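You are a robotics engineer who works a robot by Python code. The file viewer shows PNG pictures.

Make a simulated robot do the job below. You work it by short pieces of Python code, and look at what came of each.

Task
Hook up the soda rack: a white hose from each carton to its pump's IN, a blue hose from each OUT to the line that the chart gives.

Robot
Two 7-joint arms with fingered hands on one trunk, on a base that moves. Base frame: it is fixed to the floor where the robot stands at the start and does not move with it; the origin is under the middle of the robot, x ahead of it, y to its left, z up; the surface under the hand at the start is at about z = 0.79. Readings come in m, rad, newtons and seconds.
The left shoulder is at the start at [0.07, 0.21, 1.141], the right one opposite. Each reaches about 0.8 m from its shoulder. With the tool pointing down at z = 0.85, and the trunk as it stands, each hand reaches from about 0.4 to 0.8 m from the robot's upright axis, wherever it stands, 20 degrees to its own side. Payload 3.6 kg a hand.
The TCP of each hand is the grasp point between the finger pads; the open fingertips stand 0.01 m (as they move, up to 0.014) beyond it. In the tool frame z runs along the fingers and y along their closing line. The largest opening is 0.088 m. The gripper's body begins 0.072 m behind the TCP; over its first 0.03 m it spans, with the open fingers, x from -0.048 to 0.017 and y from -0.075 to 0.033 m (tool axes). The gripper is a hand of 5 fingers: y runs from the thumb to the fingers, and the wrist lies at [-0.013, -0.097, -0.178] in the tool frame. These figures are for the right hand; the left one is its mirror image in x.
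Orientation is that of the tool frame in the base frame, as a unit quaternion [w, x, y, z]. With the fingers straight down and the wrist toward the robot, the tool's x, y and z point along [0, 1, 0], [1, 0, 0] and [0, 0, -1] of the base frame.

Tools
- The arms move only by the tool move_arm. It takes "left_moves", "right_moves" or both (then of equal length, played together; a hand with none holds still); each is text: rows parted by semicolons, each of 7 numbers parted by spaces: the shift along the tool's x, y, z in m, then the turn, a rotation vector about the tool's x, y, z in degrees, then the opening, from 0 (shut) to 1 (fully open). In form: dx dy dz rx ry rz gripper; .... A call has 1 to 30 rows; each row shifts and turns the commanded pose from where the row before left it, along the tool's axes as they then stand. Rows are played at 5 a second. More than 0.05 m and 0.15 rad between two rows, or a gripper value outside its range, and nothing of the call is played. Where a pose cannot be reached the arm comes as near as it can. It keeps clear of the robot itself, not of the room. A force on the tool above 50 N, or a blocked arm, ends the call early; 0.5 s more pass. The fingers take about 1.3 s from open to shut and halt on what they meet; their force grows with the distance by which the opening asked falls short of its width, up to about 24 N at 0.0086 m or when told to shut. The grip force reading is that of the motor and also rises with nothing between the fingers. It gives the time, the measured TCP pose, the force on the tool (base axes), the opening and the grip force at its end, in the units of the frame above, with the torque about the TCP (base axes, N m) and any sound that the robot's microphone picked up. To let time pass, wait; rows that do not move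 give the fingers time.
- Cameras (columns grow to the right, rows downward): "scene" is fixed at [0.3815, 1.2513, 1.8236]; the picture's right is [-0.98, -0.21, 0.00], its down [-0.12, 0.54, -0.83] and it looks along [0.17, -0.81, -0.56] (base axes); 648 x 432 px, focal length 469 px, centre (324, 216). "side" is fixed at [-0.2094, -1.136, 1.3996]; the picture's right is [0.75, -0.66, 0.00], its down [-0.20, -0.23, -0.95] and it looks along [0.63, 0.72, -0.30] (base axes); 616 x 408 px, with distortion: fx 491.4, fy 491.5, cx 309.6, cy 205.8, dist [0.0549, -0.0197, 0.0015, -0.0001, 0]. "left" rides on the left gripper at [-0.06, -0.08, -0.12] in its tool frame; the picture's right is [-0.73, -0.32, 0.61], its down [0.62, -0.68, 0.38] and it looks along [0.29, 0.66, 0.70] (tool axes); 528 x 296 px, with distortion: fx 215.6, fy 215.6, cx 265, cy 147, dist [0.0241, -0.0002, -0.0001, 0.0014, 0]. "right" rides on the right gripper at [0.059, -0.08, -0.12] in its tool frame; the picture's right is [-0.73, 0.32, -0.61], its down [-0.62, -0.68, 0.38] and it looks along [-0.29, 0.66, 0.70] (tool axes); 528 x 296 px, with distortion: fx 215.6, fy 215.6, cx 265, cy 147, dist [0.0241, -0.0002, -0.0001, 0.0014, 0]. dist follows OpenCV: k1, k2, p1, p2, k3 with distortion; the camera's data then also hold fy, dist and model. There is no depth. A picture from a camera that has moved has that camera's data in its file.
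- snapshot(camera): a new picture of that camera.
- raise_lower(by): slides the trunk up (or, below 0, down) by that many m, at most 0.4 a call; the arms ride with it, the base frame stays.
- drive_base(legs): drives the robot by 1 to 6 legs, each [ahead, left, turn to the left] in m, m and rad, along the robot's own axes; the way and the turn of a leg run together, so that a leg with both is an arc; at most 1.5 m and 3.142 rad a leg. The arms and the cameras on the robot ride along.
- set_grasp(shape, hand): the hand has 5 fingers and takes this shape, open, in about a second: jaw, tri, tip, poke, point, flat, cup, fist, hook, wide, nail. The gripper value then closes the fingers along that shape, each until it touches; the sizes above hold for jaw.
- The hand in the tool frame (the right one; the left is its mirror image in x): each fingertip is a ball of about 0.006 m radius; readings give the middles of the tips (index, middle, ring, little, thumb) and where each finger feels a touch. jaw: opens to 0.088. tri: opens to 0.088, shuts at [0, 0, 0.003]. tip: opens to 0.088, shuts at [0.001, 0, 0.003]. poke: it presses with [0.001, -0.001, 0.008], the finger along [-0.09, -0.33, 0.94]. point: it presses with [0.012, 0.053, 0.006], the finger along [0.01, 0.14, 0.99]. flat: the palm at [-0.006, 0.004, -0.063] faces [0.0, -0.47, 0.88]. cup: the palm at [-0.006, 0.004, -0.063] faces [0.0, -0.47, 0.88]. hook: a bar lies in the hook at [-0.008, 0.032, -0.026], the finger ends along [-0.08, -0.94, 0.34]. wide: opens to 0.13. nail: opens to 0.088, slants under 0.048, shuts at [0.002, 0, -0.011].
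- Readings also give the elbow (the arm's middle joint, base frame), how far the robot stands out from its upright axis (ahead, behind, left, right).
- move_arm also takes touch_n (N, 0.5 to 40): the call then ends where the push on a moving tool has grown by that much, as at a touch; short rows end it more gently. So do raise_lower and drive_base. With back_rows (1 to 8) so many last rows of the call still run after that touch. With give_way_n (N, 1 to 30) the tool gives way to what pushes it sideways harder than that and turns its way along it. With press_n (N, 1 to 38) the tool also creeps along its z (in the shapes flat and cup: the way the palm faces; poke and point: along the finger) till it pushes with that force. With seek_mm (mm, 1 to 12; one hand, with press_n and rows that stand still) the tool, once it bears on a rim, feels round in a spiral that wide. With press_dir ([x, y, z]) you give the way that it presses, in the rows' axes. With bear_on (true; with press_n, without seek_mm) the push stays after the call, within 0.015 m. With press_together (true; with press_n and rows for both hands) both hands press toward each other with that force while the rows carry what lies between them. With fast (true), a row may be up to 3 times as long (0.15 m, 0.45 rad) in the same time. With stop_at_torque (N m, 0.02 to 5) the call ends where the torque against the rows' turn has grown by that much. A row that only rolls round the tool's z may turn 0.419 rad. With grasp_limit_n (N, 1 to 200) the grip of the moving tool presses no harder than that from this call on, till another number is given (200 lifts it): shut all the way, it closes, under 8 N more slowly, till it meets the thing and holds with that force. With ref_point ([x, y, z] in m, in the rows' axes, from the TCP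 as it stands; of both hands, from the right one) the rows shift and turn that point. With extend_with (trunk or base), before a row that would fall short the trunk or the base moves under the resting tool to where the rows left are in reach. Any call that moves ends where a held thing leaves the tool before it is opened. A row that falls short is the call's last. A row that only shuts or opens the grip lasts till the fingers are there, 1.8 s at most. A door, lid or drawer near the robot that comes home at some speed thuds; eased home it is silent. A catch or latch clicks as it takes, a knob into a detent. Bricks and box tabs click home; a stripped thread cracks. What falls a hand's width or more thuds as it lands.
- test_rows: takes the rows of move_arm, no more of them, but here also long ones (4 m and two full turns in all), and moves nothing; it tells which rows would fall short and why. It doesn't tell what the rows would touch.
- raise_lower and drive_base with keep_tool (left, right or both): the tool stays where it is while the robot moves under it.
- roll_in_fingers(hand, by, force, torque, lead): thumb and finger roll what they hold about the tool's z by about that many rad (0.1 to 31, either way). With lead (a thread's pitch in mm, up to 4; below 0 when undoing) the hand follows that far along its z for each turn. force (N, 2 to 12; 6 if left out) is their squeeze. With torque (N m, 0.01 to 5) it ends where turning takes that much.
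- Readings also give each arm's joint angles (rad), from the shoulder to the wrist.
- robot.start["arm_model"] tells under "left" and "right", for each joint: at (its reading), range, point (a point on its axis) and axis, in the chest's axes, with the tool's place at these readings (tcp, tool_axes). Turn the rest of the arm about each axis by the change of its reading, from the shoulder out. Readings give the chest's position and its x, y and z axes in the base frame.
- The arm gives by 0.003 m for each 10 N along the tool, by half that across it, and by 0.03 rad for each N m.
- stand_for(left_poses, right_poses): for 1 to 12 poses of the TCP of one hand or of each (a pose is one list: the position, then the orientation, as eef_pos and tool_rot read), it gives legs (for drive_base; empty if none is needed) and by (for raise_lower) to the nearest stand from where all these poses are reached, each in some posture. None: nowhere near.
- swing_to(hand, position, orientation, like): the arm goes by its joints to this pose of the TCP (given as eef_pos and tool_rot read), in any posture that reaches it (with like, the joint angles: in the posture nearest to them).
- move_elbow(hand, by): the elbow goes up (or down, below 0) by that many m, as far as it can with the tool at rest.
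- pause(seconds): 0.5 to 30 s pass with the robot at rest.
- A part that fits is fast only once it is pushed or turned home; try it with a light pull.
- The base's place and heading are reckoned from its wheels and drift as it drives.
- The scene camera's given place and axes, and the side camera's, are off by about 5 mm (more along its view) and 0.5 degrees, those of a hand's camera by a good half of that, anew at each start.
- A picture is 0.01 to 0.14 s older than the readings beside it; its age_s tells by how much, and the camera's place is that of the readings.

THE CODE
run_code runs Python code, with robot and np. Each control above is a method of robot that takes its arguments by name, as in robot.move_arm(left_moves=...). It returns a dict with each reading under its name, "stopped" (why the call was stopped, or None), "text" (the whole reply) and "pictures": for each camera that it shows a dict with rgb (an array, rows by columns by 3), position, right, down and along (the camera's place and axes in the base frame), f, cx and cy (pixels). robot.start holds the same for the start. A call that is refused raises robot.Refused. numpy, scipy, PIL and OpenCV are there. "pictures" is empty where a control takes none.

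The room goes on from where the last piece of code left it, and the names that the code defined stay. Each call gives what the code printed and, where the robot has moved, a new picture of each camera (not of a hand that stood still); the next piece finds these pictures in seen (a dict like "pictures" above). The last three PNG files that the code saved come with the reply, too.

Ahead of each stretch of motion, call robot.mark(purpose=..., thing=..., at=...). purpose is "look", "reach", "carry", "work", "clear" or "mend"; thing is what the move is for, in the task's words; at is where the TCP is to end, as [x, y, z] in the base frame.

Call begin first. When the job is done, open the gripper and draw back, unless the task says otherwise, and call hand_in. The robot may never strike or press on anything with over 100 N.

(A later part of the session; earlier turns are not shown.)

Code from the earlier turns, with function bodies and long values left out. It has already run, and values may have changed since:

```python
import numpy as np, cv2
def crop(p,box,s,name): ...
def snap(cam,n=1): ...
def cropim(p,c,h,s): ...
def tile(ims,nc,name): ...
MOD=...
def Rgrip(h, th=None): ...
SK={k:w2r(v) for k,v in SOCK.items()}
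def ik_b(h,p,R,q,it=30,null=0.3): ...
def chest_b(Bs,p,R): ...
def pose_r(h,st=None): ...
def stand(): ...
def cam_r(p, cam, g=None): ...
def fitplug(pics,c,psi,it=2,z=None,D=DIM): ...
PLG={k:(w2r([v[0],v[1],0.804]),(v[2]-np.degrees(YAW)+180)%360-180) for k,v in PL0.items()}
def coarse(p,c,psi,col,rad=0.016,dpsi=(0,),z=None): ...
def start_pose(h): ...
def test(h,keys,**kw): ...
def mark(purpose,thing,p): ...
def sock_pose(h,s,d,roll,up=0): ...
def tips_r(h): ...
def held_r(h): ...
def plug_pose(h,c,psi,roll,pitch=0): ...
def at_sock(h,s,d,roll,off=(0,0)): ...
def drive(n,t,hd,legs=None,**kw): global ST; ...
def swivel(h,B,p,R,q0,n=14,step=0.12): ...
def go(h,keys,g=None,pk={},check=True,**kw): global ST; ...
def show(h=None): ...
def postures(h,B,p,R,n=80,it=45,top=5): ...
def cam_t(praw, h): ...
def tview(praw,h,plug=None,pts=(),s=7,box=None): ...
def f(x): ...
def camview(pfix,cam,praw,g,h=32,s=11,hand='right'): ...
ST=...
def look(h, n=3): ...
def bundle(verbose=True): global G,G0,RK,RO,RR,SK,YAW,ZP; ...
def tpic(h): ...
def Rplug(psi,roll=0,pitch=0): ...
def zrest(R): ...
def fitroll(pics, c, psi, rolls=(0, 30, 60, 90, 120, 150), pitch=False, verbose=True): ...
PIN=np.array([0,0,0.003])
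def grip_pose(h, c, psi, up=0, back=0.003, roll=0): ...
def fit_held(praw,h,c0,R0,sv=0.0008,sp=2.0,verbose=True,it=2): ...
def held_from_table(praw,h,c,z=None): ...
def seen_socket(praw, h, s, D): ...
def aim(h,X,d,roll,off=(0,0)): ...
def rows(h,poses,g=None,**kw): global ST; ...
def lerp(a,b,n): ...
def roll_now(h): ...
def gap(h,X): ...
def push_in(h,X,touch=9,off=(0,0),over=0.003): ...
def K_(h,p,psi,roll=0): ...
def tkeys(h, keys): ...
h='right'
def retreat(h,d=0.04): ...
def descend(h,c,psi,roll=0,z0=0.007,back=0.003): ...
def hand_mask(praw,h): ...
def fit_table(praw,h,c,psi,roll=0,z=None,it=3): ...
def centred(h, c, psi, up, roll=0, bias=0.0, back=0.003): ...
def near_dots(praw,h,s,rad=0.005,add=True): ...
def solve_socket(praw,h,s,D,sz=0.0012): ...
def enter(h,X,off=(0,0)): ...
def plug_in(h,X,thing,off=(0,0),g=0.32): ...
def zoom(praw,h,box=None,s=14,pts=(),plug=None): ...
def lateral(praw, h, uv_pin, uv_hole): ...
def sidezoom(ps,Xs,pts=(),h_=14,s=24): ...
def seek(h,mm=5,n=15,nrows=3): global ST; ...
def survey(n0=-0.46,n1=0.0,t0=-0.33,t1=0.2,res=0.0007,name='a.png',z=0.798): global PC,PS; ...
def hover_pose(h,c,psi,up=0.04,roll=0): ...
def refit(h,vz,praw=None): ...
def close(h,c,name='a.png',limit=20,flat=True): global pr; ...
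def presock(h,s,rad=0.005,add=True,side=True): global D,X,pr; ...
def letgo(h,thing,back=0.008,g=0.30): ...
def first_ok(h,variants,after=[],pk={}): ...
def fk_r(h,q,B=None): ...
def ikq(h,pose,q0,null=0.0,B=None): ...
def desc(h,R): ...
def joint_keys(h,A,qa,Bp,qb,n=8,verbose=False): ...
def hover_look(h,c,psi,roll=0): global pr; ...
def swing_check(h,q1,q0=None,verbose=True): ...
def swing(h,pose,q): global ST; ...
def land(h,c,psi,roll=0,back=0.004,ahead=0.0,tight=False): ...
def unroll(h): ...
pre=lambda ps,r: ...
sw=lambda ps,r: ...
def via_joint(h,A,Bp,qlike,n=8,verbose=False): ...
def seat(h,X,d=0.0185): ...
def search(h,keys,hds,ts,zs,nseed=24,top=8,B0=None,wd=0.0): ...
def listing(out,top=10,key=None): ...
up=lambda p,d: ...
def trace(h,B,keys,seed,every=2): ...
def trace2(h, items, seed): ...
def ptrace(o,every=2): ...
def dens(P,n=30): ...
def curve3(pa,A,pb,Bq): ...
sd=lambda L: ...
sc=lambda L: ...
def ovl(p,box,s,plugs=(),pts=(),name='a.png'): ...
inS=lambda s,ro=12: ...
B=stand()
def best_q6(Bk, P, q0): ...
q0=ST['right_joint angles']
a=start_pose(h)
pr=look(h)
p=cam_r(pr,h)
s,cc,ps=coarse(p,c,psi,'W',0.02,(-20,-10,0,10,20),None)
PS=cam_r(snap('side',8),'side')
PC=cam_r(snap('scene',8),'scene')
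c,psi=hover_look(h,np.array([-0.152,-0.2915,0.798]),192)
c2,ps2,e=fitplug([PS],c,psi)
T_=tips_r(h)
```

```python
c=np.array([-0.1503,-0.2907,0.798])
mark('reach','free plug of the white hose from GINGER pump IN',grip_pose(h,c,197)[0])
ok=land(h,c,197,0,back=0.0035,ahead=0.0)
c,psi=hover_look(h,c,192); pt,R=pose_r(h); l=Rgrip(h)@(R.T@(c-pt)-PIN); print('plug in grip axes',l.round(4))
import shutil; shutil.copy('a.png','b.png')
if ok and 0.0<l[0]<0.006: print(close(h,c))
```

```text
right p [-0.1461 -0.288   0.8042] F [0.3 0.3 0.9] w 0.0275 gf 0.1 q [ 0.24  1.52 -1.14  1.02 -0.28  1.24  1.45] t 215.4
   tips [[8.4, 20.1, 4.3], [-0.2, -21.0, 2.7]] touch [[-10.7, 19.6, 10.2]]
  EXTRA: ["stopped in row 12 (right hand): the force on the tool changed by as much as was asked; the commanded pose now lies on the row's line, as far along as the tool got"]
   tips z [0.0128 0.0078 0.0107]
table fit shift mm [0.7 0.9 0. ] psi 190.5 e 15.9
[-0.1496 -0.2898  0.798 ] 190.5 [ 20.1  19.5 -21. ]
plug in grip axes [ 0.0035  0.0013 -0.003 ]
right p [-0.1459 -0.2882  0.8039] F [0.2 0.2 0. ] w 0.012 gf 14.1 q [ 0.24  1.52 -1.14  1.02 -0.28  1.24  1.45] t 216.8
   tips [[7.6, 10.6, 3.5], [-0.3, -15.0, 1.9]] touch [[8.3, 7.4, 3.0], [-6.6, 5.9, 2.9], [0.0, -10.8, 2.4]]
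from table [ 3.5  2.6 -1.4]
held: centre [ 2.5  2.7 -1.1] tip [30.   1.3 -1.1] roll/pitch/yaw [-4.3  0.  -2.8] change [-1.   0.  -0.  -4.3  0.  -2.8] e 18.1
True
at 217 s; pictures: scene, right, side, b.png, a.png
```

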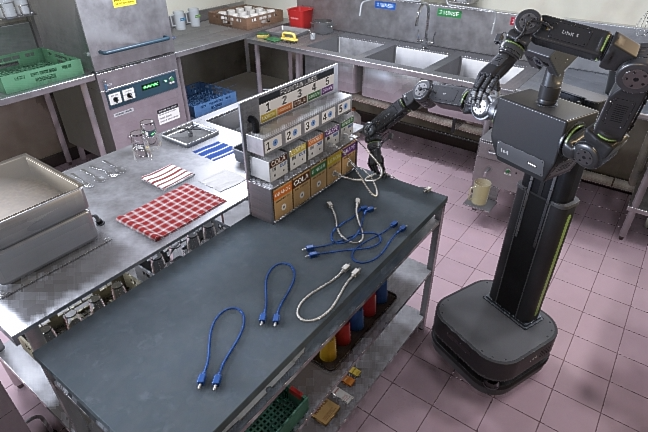

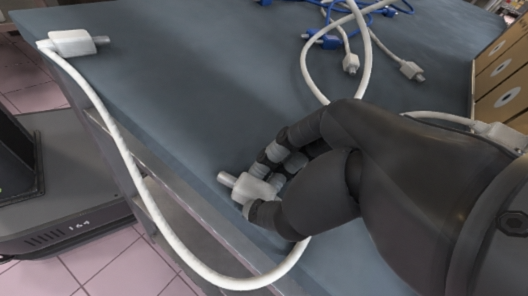

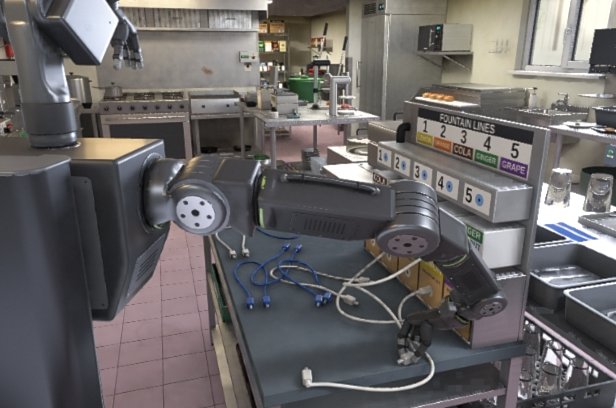

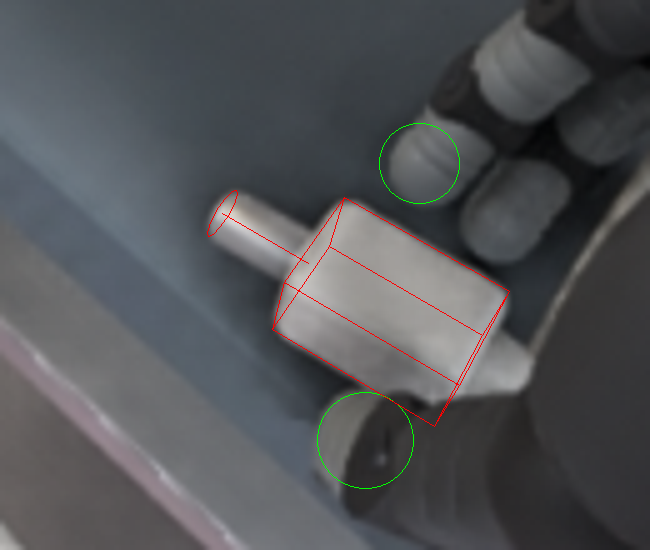

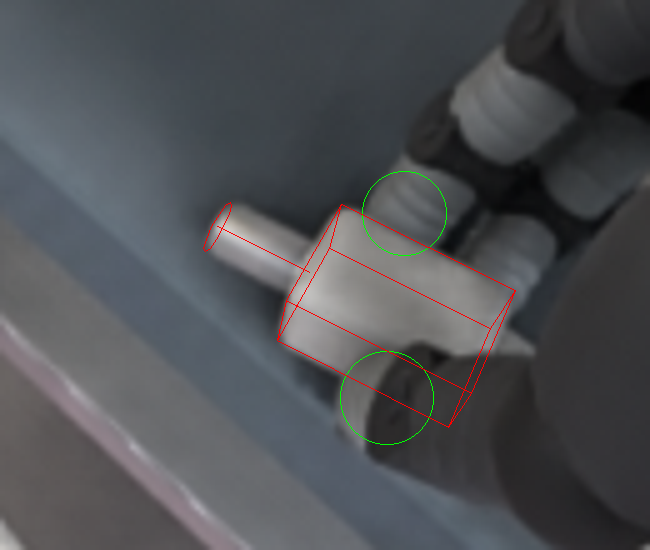

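```python
unroll(h); cc,Rp=held_r(h)
mark('carry','white hose plug to the GINGER carton',at_sock(h,'C3',0.028,12)[0])
keys=[plug_pose(h,cc+[-0.008,0,0.035],195,0),plug_pose(h,[-0.24,-0.28,0.92],225,12),plug_pose(h,[-0.25,-0.23,1.0],285,25)]
B2=np.array([-0.752,-0.10,stand()[2],1.19]); B1=stand()
o=trace2(h,[(B1,cc,197,0),(B1,[-0.24,-0.28,0.92],225,12),(B1,[-0.25,-0.23,1.0],285,25),(B2,[-0.245,-0.01,1.0],285,25),(B2,[-0.15,0.03,0.92],345,15),(B2,[-0.07,0.0,0.85],360,12),(B2,[-0.013,0,0.837],360,12)],ST['right_joint angles']); ptrace(o,2)
print(test(h,keys))
```

```text
0.26 B [-0.76 -0.32] p [-0.19 -0.29  0.86] 211 [ 0.25  1.75 -1.09  1.44 -0.49  1.15  1.57]
   0.27 B [-0.76 -0.32] p [-0.24 -0.28  0.92] 225 [ 0.2   1.94 -0.94  1.79 -0.67  1.14  1.7 ]
   0.12 B [-0.76 -0.32] p [-0.24 -0.26  0.95] 249 [ 0.01  1.97 -0.58  1.89 -0.88  1.29  1.68]
   0.14 B [-0.76 -0.32] p [-0.25 -0.24  0.98] 273 [-0.19  2.16 -0.35  2.03 -0.95  1.27  1.51]
   0.19 B [-0.76 -0.28] p [-0.25 -0.19  1.  ] 285 [-0.22  2.28 -0.3   2.11 -0.97  1.22  1.4 ]
   0.21 B [-0.75 -0.19] p [-0.25 -0.1   1.  ] 285 [-0.23  2.3  -0.31  2.11 -0.95  1.2   1.39]
   0.22 B [-0.75 -0.1 ] p [-0.24 -0.01  1.  ] 285 [-0.23  2.31 -0.31  2.11 -0.95  1.2   1.39]
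   0.22 B [-0.75 -0.1 ] p [-0.21  0.01  0.97] 309 [-0.41  2.27 -0.22  2.03 -1.11  1.2   1.05]
   0.26 B [-0.75 -0.1 ] p [-0.17  0.02  0.94] 333 [-0.58  2.27 -0.16  1.95 -1.3   1.15  0.72]
   0.34 B [-0.75 -0.1 ] p [-0.12  0.02  0.9 ] 350 [-0.72  2.22 -0.15  1.84 -1.5   1.07  0.49]
   0.25 B [-0.75 -0.1 ] p [-0.07  0.    0.85] 360 [-0.9   2.13 -0.11  1.65 -1.65  0.96  0.29]
   0.05 B [-0.75 -0.1 ] p [-0.01  0.    0.84] 360 [-1.1   2.1   0.03  1.36 -1.53  0.93  0.06]
every row is in reach
at 217 s; pictures: scene, side
```

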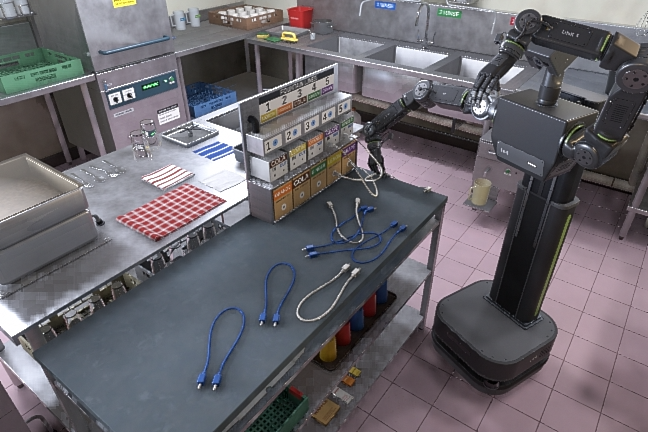

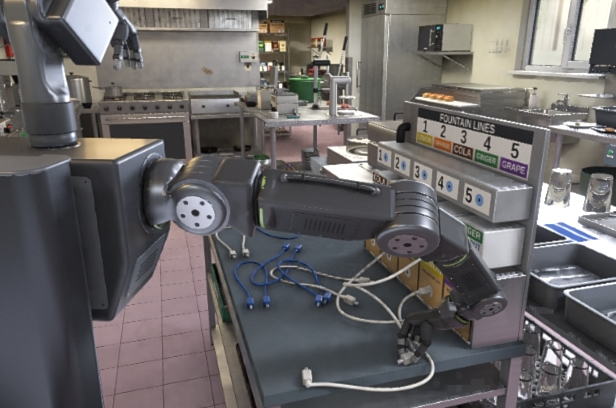

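```python
print({k:(v[0].round(3),round(v[1])) for k,v in PLG.items()})
def best_m(Bk,P,q0,n=9):
    # best margin over the elbow's swing, near a posture
    qs=np.tile(np.array(q0,float),(n,1)); d=np.linspace(-0.9,0.9,n); qs[:,2]+=d; qs[:,0]-=0.9*d; qs=np.clip(qs,MOD[h]['rng'][:,0]+0.05,MOD[h]['rng'][:,1]-0.05)
    pc,Rc_=chest_b(np.tile(Bk,(n,1)),*P); q,m,_=ik_b(h,pc,Rc_,qs,it=30); ok=(q[:,5]>0.15); m=np.where(ok,m,-1); i=m.argmax(); return m[i],q[i]
qI=[-0.2,2.2,-0.8,1.6,-1.6,0.8,-0.1]; qP=[-0.1,2.0,-0.6,1.9,-0.8,1.1,1.4]
tasks={'C3':(sock_pose(h,'C3',0,12),qI),'O5':(sock_pose(h,'O5',0,12),qI),'O4':(sock_pose(h,'O4',0,12),qI),'L5':(sock_pose(h,'L5',0,12),qI),'L4':(sock_pose(h,'L4',0,12),qI),
 'B3a':(grip_pose(h,[-0.374,0.02,0.798],262),qP),'B3b':(grip_pose(h,[-0.414,0.024,0.798],262),qP),'B1b':(grip_pose(h,[-0.245,0.0,0.798],245),qP)}
def table(tasks,Bs):
    print('                       ',' '.join(f'{k:>6}' for k in tasks))
    for Bk in Bs: print(np.round([Bk[0],Bk[1],np.degrees(Bk[2]),Bk[3]],2),' '.join(f'{best_m(Bk,*v)[0]:6.2f}' for v in tasks.values()))
table(tasks,[np.array([-0.752,t,np.radians(68.5),z]) for z in (1.19,1.25) for t in (-0.15,-0.1,-0.05,0,0.05,0.1)])
```

```text
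{'W1a': (array([-0.325, -0.039,  0.798]), 172), 'W1b': (array([-0.324, -0.081,  0.798]), 170), 'W2a': (array([-0.372, -0.125,  0.798]), -180), 'W2b': (array([-0.372, -0.165,  0.798]), -180), 'W3a': (array([-0.313, -0.212,  0.798]), -173), 'W3b': (array([-0.308, -0.253,  0.798]), -173), 'W4a': (array([-0.098,  0.057,  0.798]), -37), 'W4b': (array([-0.121,  0.024,  0.798]), -35), 'B1a': (array([-0.172,  0.008,  0.798]), -68), 'B1b': (array([-0.209, -0.007,  0.798]), -67), 'B2a': (array([-0.242,  0.352,  0.798]), 54), 'B2b': (array([-0.209,  0.329,  0.798]), 55), 'B3a': (array([-0.376,  0.022,  0.798]), -95), 'B3b': (array([-0.415,  0.027,  0.798]), -97), 'W5a': (array([-0.373,  0.345,  0.798]), -91), 'W5b': (array([-0.413,  0.344,  0.798]), -91), 'B4a': (array([-0.304,  0.678,  0.798]), 119), 'B4b': (array([-0.339,  0.658,  0.798]), 121), 'B5a': (array([-0.324,  0.931,  0.798]), 124), 'B5b': (array([-0.358,  0.909,  0.798]), 122)}
                            C3     O5     O4     L5     L4    B3a    B3b    B1b
[-0.75 -0.15 68.5   1.19]   0.02   0.37   0.39   0.21   0.21   0.20   0.25   0.06
[-0.75 -0.1  68.5   1.19]   0.08   0.35   0.40   0.20   0.22   0.19   0.25   0.07
[-0.75 -0.05 68.5   1.19]   0.30   0.33   0.38   0.18   0.21   0.22   0.29   0.09
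[-0.75  0.   68.5   1.19]   0.48   0.33   0.35   0.18   0.20   0.30   0.36   0.17
[-0.75  0.05 68.5   1.19]   0.62   0.36   0.33   0.19   0.19   0.46   0.35   0.27
[-0.75  0.1  68.5   1.19]   0.68   0.39   0.33   0.23   0.18   0.44   0.32   0.30
[-0.75 -0.15 68.5   1.25]   0.14   0.51   0.48   0.30   0.31   0.26   0.32   0.11
[-0.75 -0.1  68.5   1.25]   0.15   0.48   0.51   0.29   0.31   0.28   0.34   0.14
[-0.75 -0.05 68.5   1.25]   0.20   0.47   0.52   0.27   0.31   0.32   0.38   0.17
[-0.75  0.   68.5   1.25]   0.31   0.48   0.49   0.26   0.29   0.38   0.45   0.20
[-0.75  0.05 68.5   1.25]   0.51   0.51   0.47   0.28   0.27   0.46   0.53   0.24
[-0.75  0.1  68.5   1.25]   0.71   0.53   0.47   0.31   0.26   0.56   0.51   0.27
at 217 s; pictures: none, as the robot has not moved
```

```python
keys=[plug_pose(h,cc+[-0.008,0,0.035],195,0),plug_pose(h,[-0.25,-0.30,0.91],222,12),plug_pose(h,[-0.29,-0.29,0.99],270,25)]
ok=go(h,keys)
crop(snap('side',4),(250,180,500,408),5,'a.png')
```

```text
go 13 rows; off mm [-3.2 -1.  -1.1] deg [ 0.33 -0.35 -0.17]
right p [-0.2974 -0.2873  0.9912] F [-0.4  0.2 -0.3] w 0.0084 gf 13.6 q [ 0.06  2.23 -0.56  2.33 -1.04  1.18  1.67] t 220.0
   tips [[7.3, 8.9, 4.0], [0.7, -13.9, 2.9]] touch [[7.0, 7.1, 4.0], [-7.0, 4.7, 2.7], [1.0, -10.8, 3.2]]
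at 220 s; pictures: scene, right, side, a.png
```

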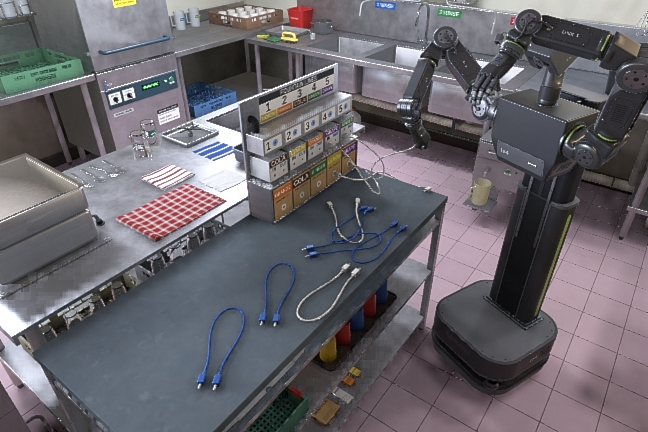

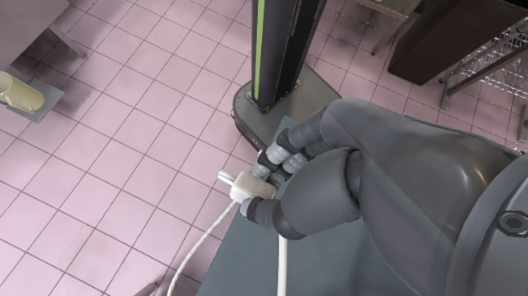

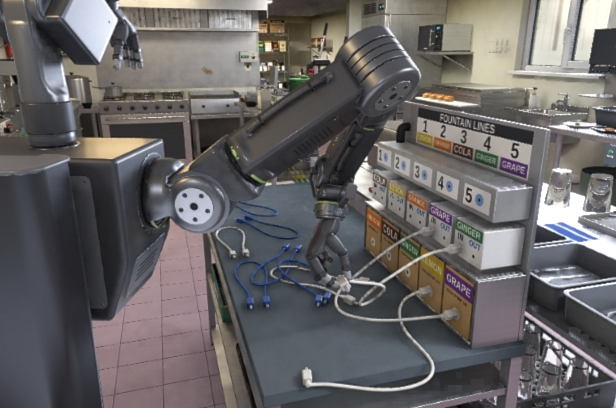

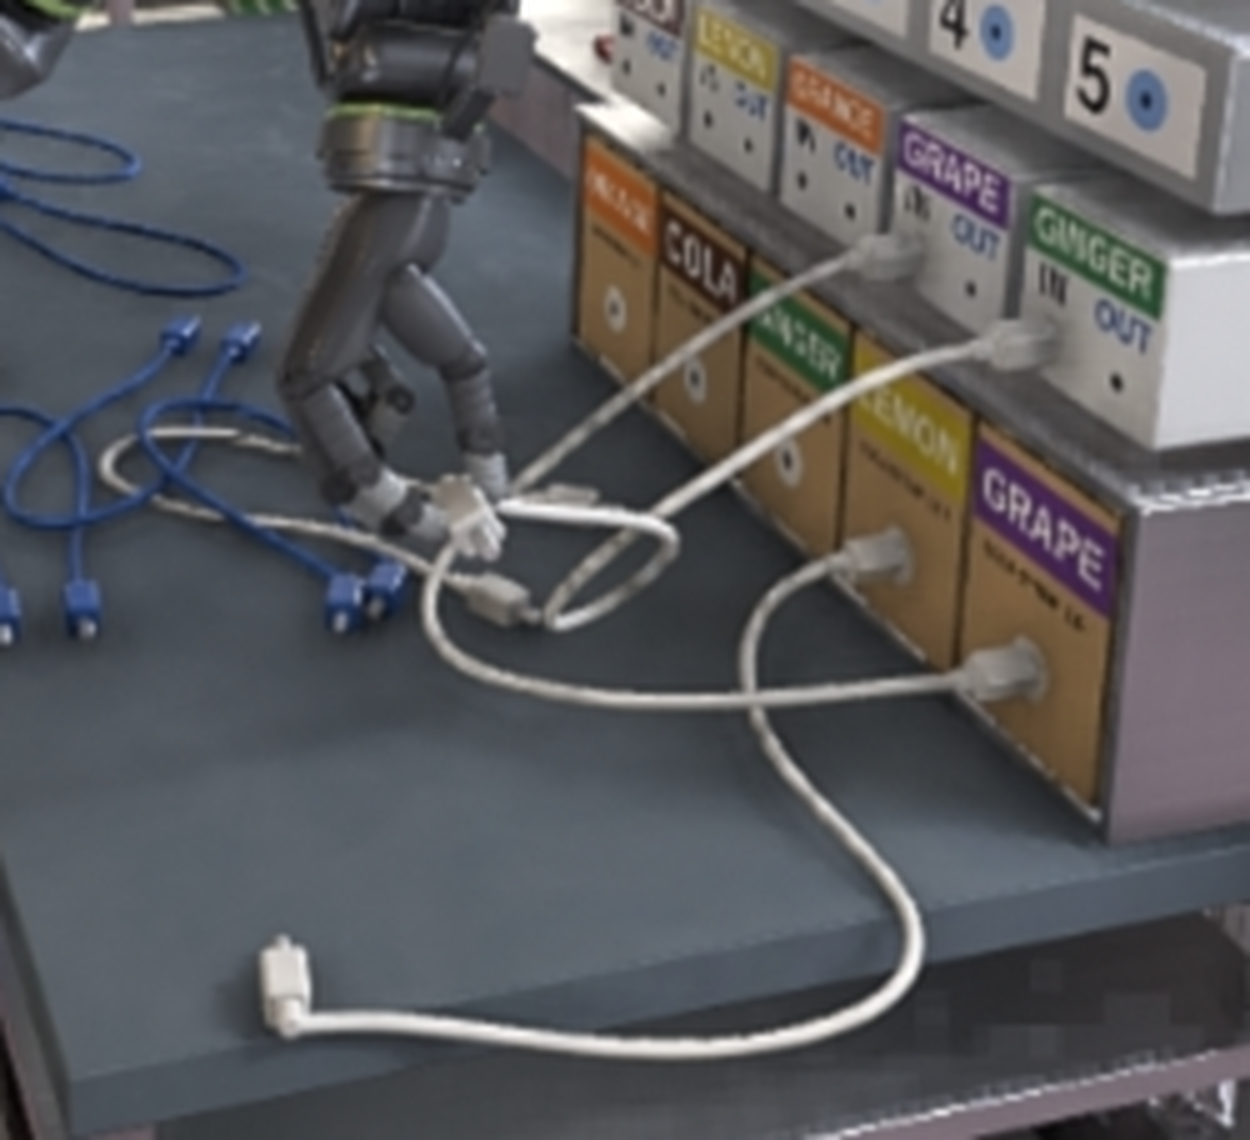

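```python
B1=stand(); q0=ST['right_joint angles']; bo=SK['I5']+[-0.037,0,0]
for p_,ps,ro in [([-0.36,-0.25,0.9],270,20),([-0.36,-0.28,0.88],250,15),([-0.34,-0.34,0.88],240,15),([-0.30,-0.40,0.88],240,15),([-0.38,-0.3,0.88],230,10),([-0.38,-0.25,0.86],240,10)]:
    P=plug_pose(h,p_,ps,ro); q,m=ikq(h,P,q0,null=0.1); be=np.array(p_)-Rplug(ps)[:,0]*0.023
    print(p_,ps,'dist',np.linalg.norm(be-bo).round(3),round(m,2),q.round(2),test(h,[P]))
cc,Rp=held_r(h); print('now',np.linalg.norm(cc-Rp[:,0]*0.023-bo))
crop(snap('scene',6),(335,125,435,205),12,'a.png')
```

```text
[-0.36, -0.25, 0.9] 270 dist 0.347 0.2 [-0.58  2.04 -0.08  2.31 -1.2   1.03  1.96] every row is in reach
[-0.36, -0.28, 0.88] 250 dist 0.349 0.27 [-0.24  1.93 -0.53  2.24 -1.09  0.94  1.92] every row is in reach
[-0.34, -0.34, 0.88] 240 dist 0.344 0.29 [ 0.07  2.04 -1.03  2.22 -0.95  0.83  1.71] every row is in reach
[-0.3, -0.4, 0.88] 240 dist 0.337 0.42 [ 0.2   2.09 -1.28  2.09 -0.86  0.87  1.41] every row is in reach
[-0.38, -0.3, 0.88] 230 dist 0.366 0.25 [ 0.06  1.99 -0.98  2.27 -0.84  0.73  1.82] every row is in reach
[-0.38, -0.25, 0.86] 240 dist 0.367 0.34 [-0.3   1.78 -0.45  2.17 -1.05  0.91  2.01] every row is in reach
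now 0.2778299485979877
at 220 s; pictures: scene, side, a.png
```

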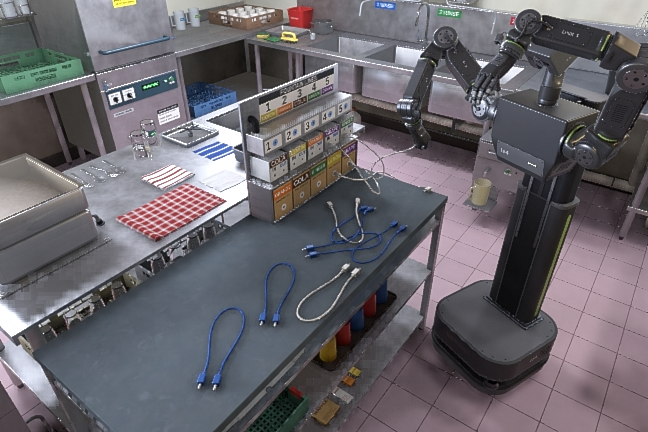

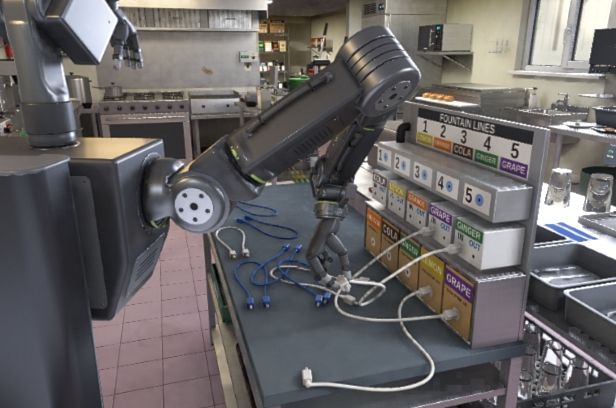

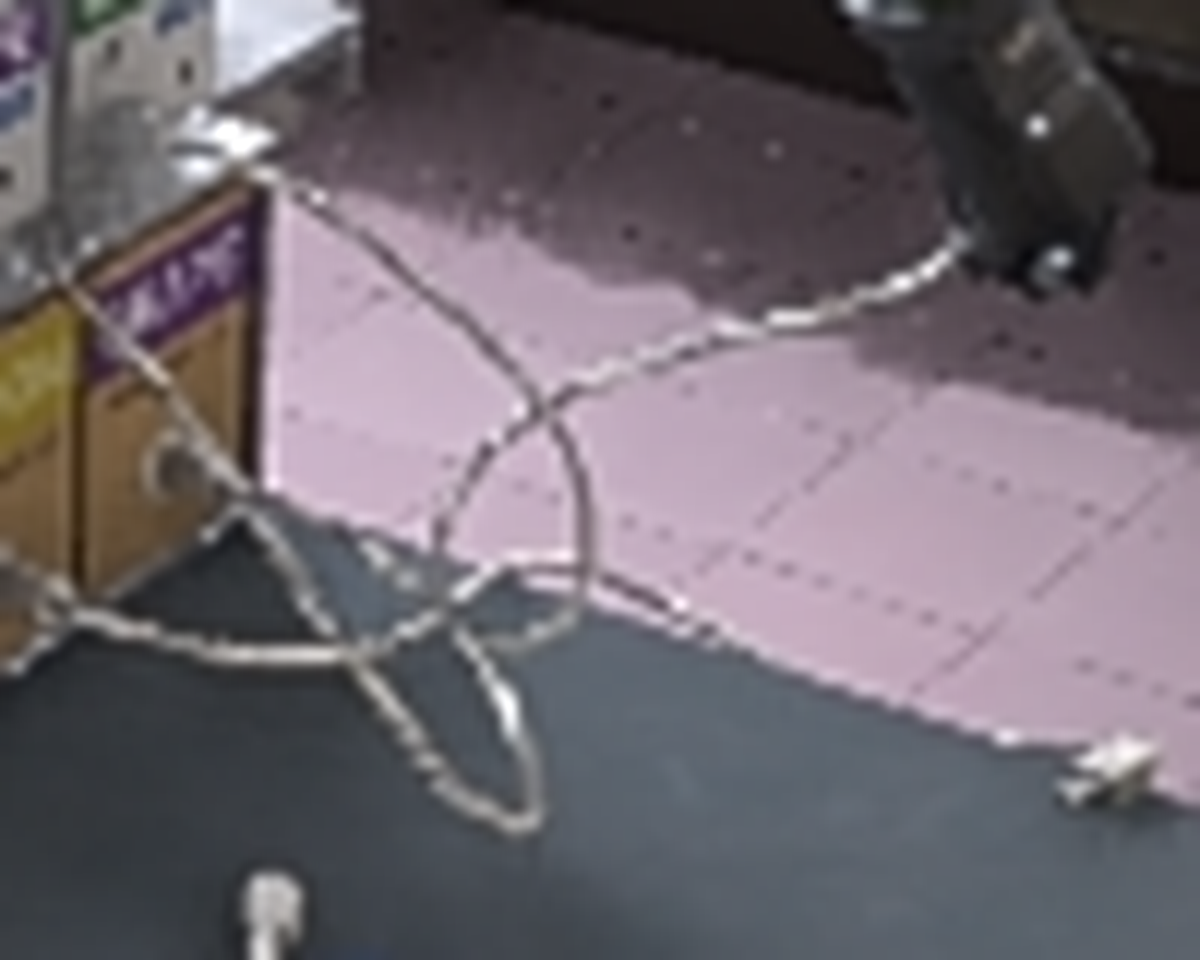

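```python
P=plug_pose(h,[-0.38,-0.31,0.885],238,10)
mark('mend','curl in the white hose from GINGER pump IN',P[0])
ok=go(h,[plug_pose(h,[-0.32,-0.32,0.92],252,18),P],pk=dict(vs=0.02))
tile([cropim(snap('side',4),(365,310),95,5)[0],cropim(snap('scene',4),(390,170),50,9)[0]],2,'a.png')
```

```text
go 9 rows; off mm [-4.5  0.8 -2.1] deg [ 0.19 -0.19 -0.38]
right p [-0.3855 -0.3042  0.8862] F [-0.1 -0.4 -0.5] w 0.008 gf 14.0 q [ 0.03  2.   -0.94  2.31 -0.92  0.76  1.8 ] t 222.4
   tips [[7.5, 8.9, 3.1], [-1.8, -14.7, 3.7]] touch [[7.4, 5.7, 3.2], [-7.5, 5.2, 4.1], [-0.9, -10.5, 3.2]]
at 223 s; pictures: scene, right, side, a.png
```

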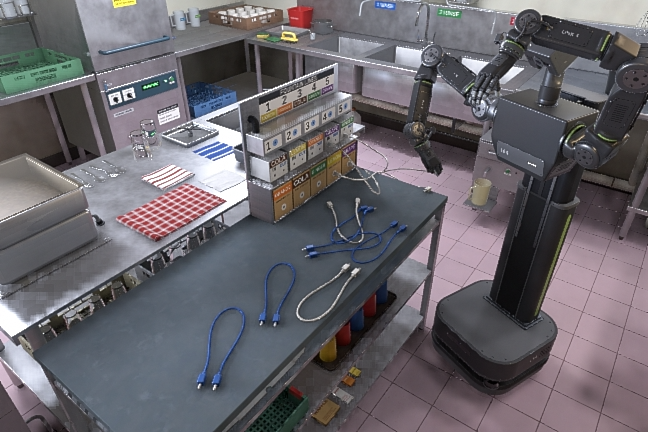

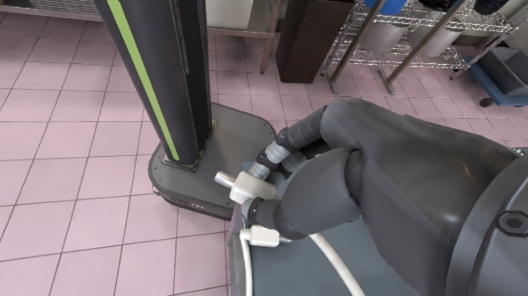

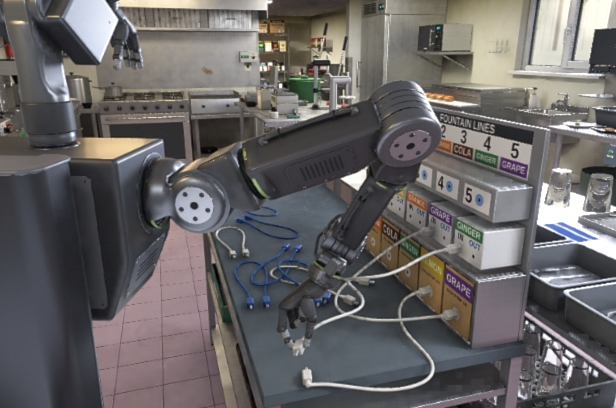

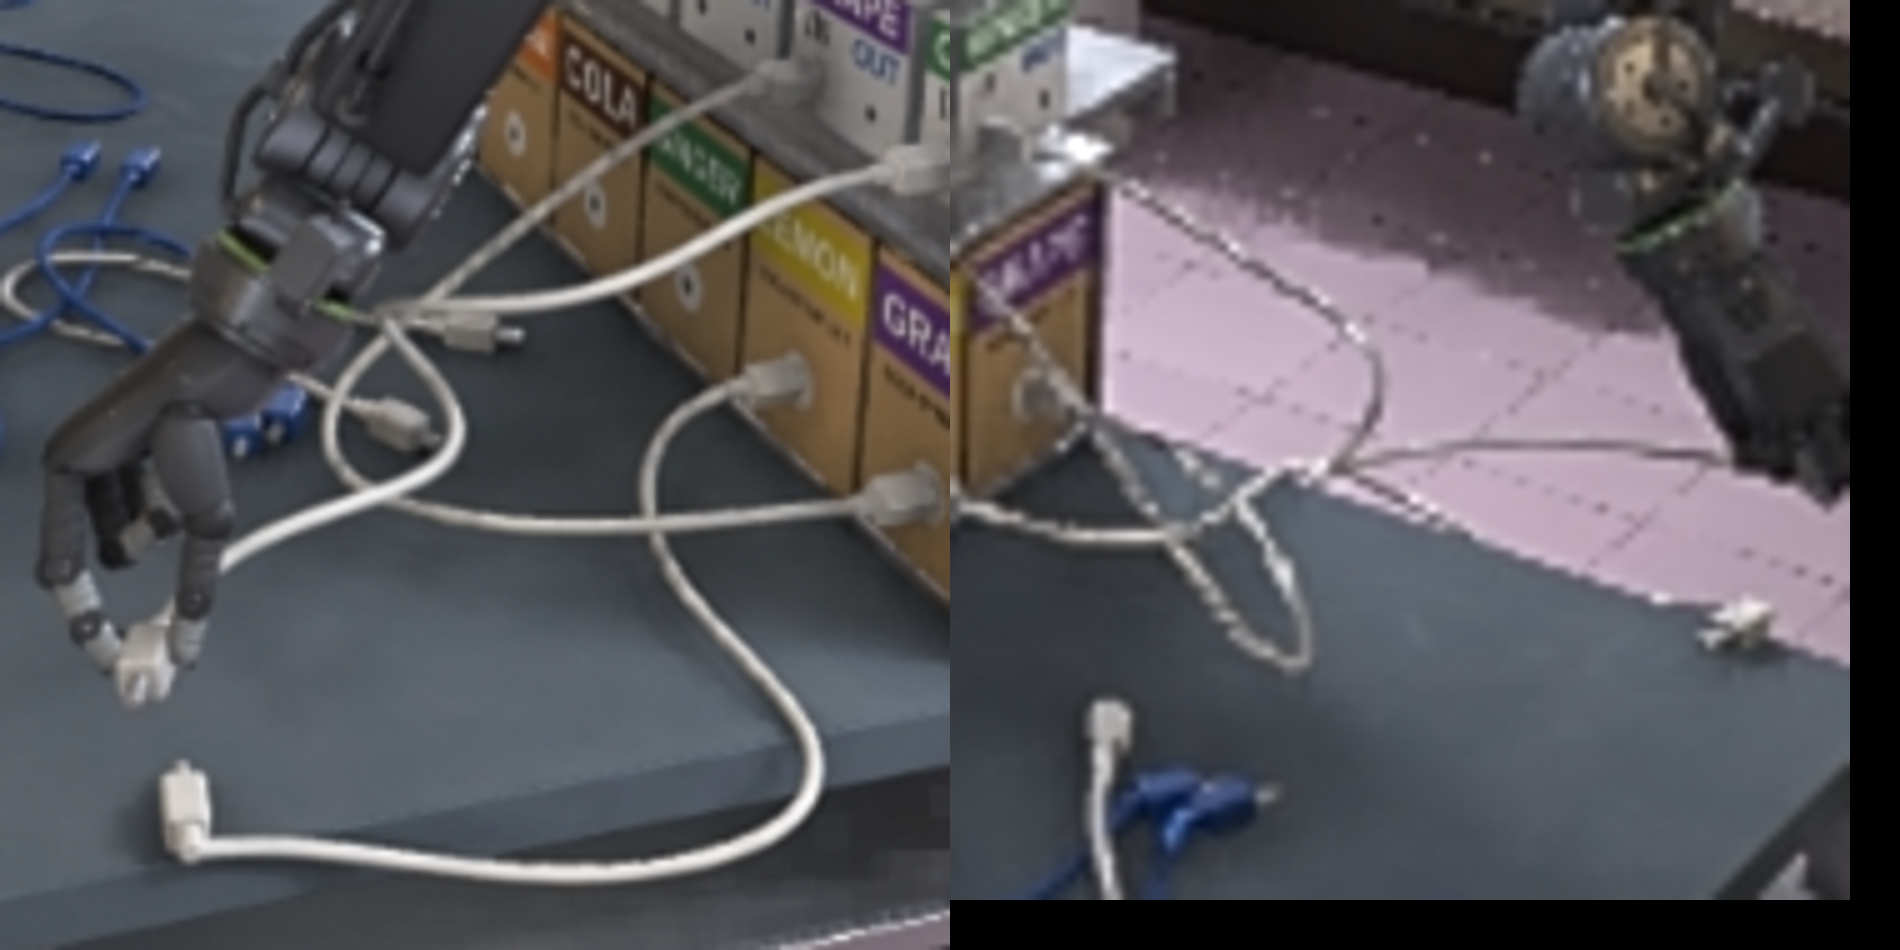

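```python
mark('carry','white hose plug to the GINGER carton',at_sock(h,'C3',0.028,12)[0])
drive(-0.752,0.04,stand()[2]); show(h)
tile([cropim(snap('side',4),(365,290),100,5)[0],cropim(snap('scene',4),(380,180),55,9)[0]],2,'a.png')
```

```text
drove [[0.336, 0.128, 0.0]] stand [-0.753  0.039  1.19   1.191] None
right p [-0.3791  0.0541  0.8873] F [-0.1  0.9 -0.7] w 0.008 gf 13.7 q [ 0.03  2.   -0.94  2.31 -0.92  0.76  1.8 ] t 226.7
   tips [[7.4, 9.9, 4.2], [0.3, -13.8, 2.8]] touch [[7.5, 6.2, 4.1], [-7.2, 5.0, 2.5], [-0.6, -10.3, 2.6]]
at 227 s; pictures: scene, right, left, side, a.png
```

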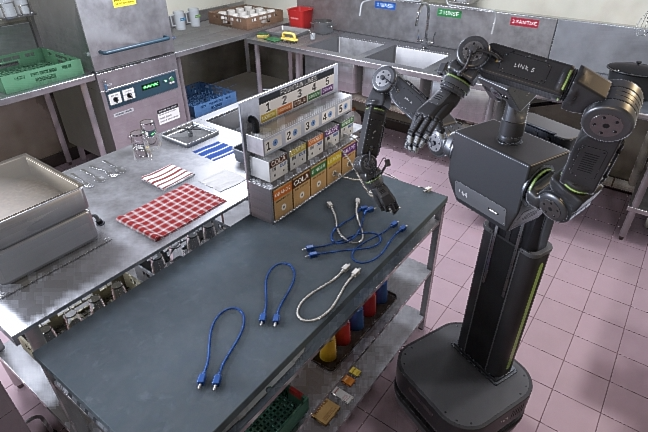

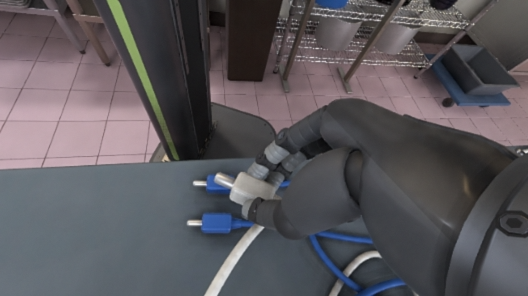

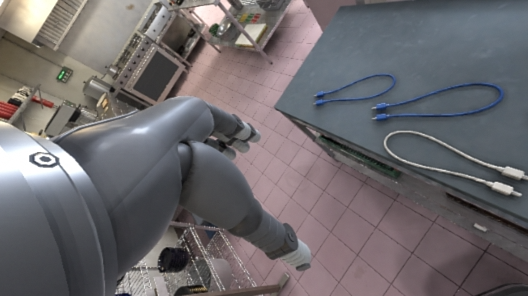

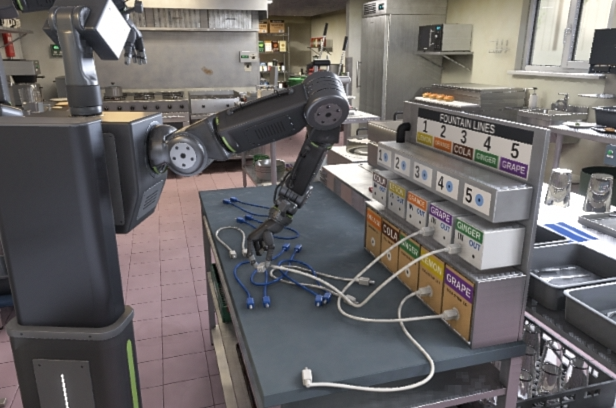

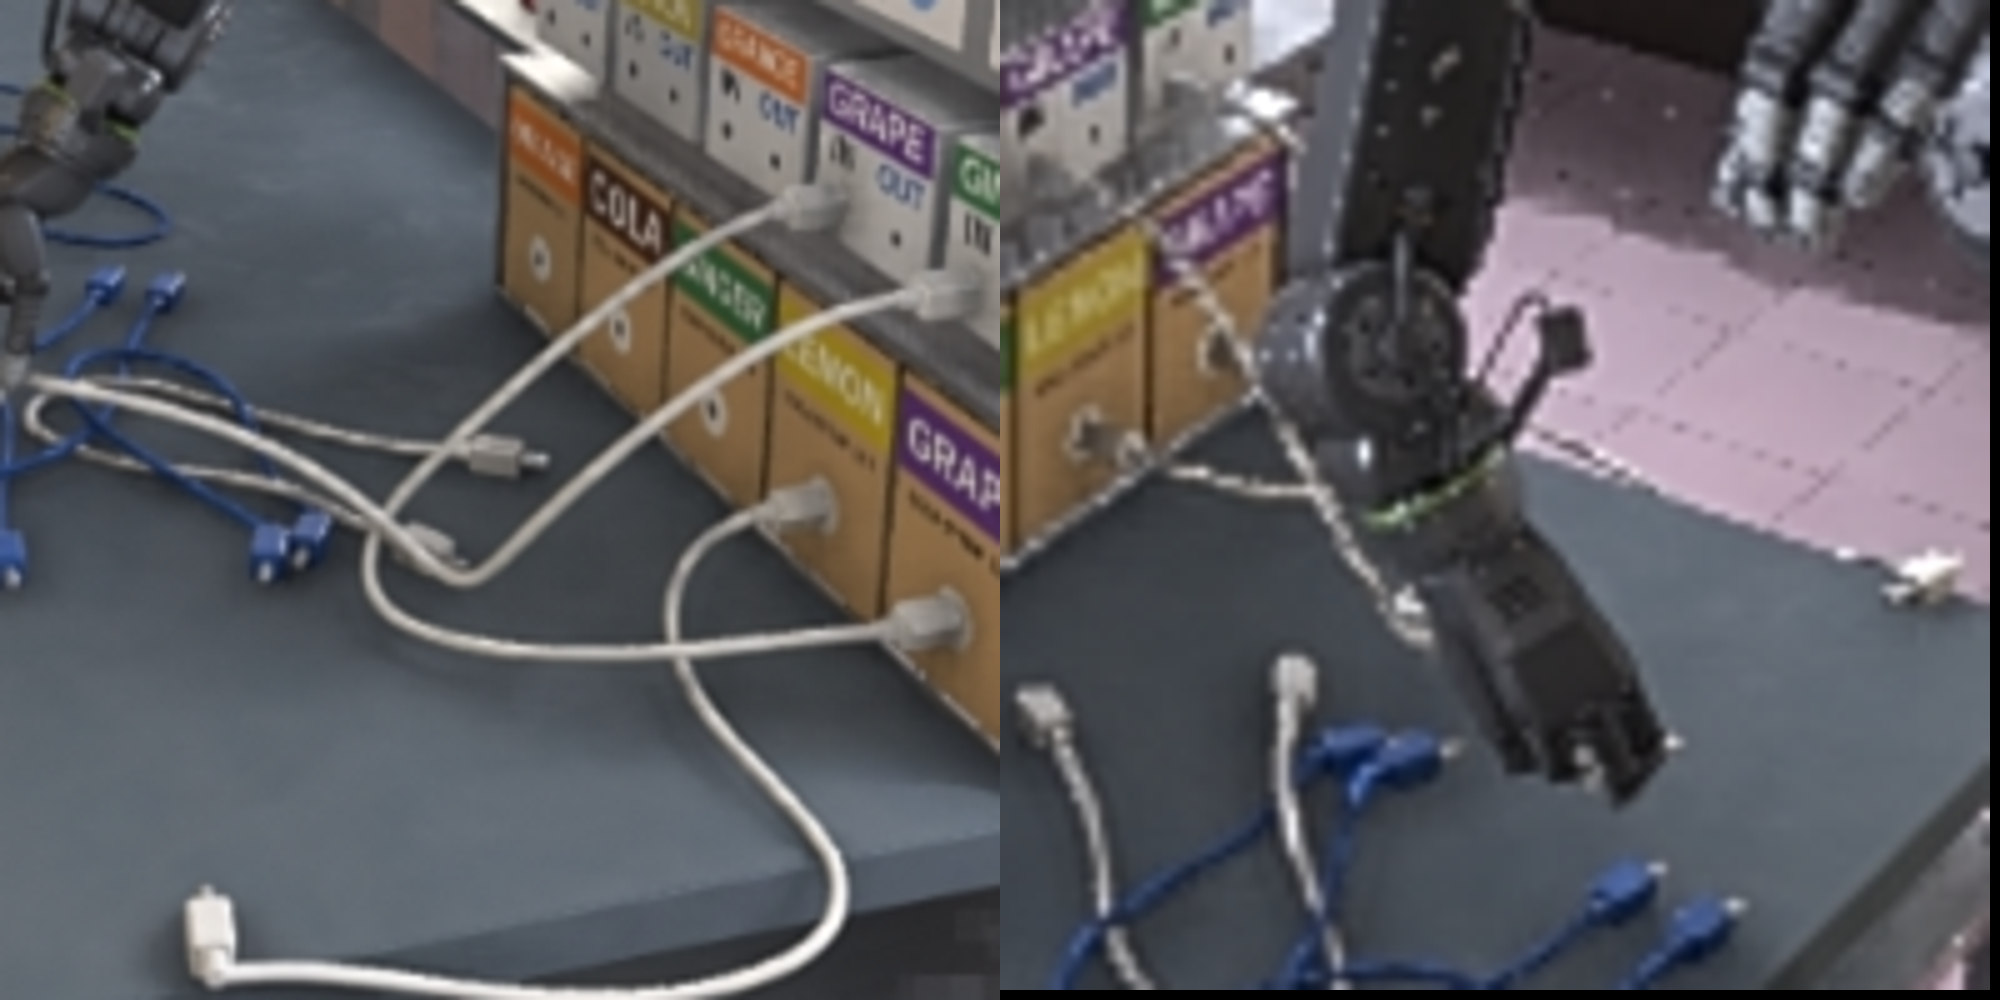

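```python
keys=[plug_pose(h,[-0.31,0.05,0.95],265,15),plug_pose(h,[-0.22,0.04,1.0],320,12),plug_pose(h,[-0.13,0.025,0.96],360,10)]
print(test(h,keys+[at_sock(h,'C3',0.028,12)]))
ok=go(h,keys)
tile([cropim(snap('side',4),(365,270),100,5)[0],cropim(snap('scene',4),(360,170),55,9)[0]],2,'a.png')
```

```text
every row is in reach
go 17 rows; off mm [-0.2 -0.5 -0. ] deg [ 0.21  0.12 -0.27]
right p [-0.1338  0.021   0.9633] F [ 0.4  0.1 -0.3] w 0.0079 gf 14.5 q [ 0.02  2.31 -0.92  2.23 -1.83  0.98  0.29] t 230.9
   tips [[7.4, 9.9, 4.2], [-1.6, -14.2, 2.8]] touch [[8.6, 6.6, 4.1], [-10.1, 6.5, 4.2], [-0.8, -11.6, 2.4]]
at 231 s; pictures: scene, right, side, a.png
```

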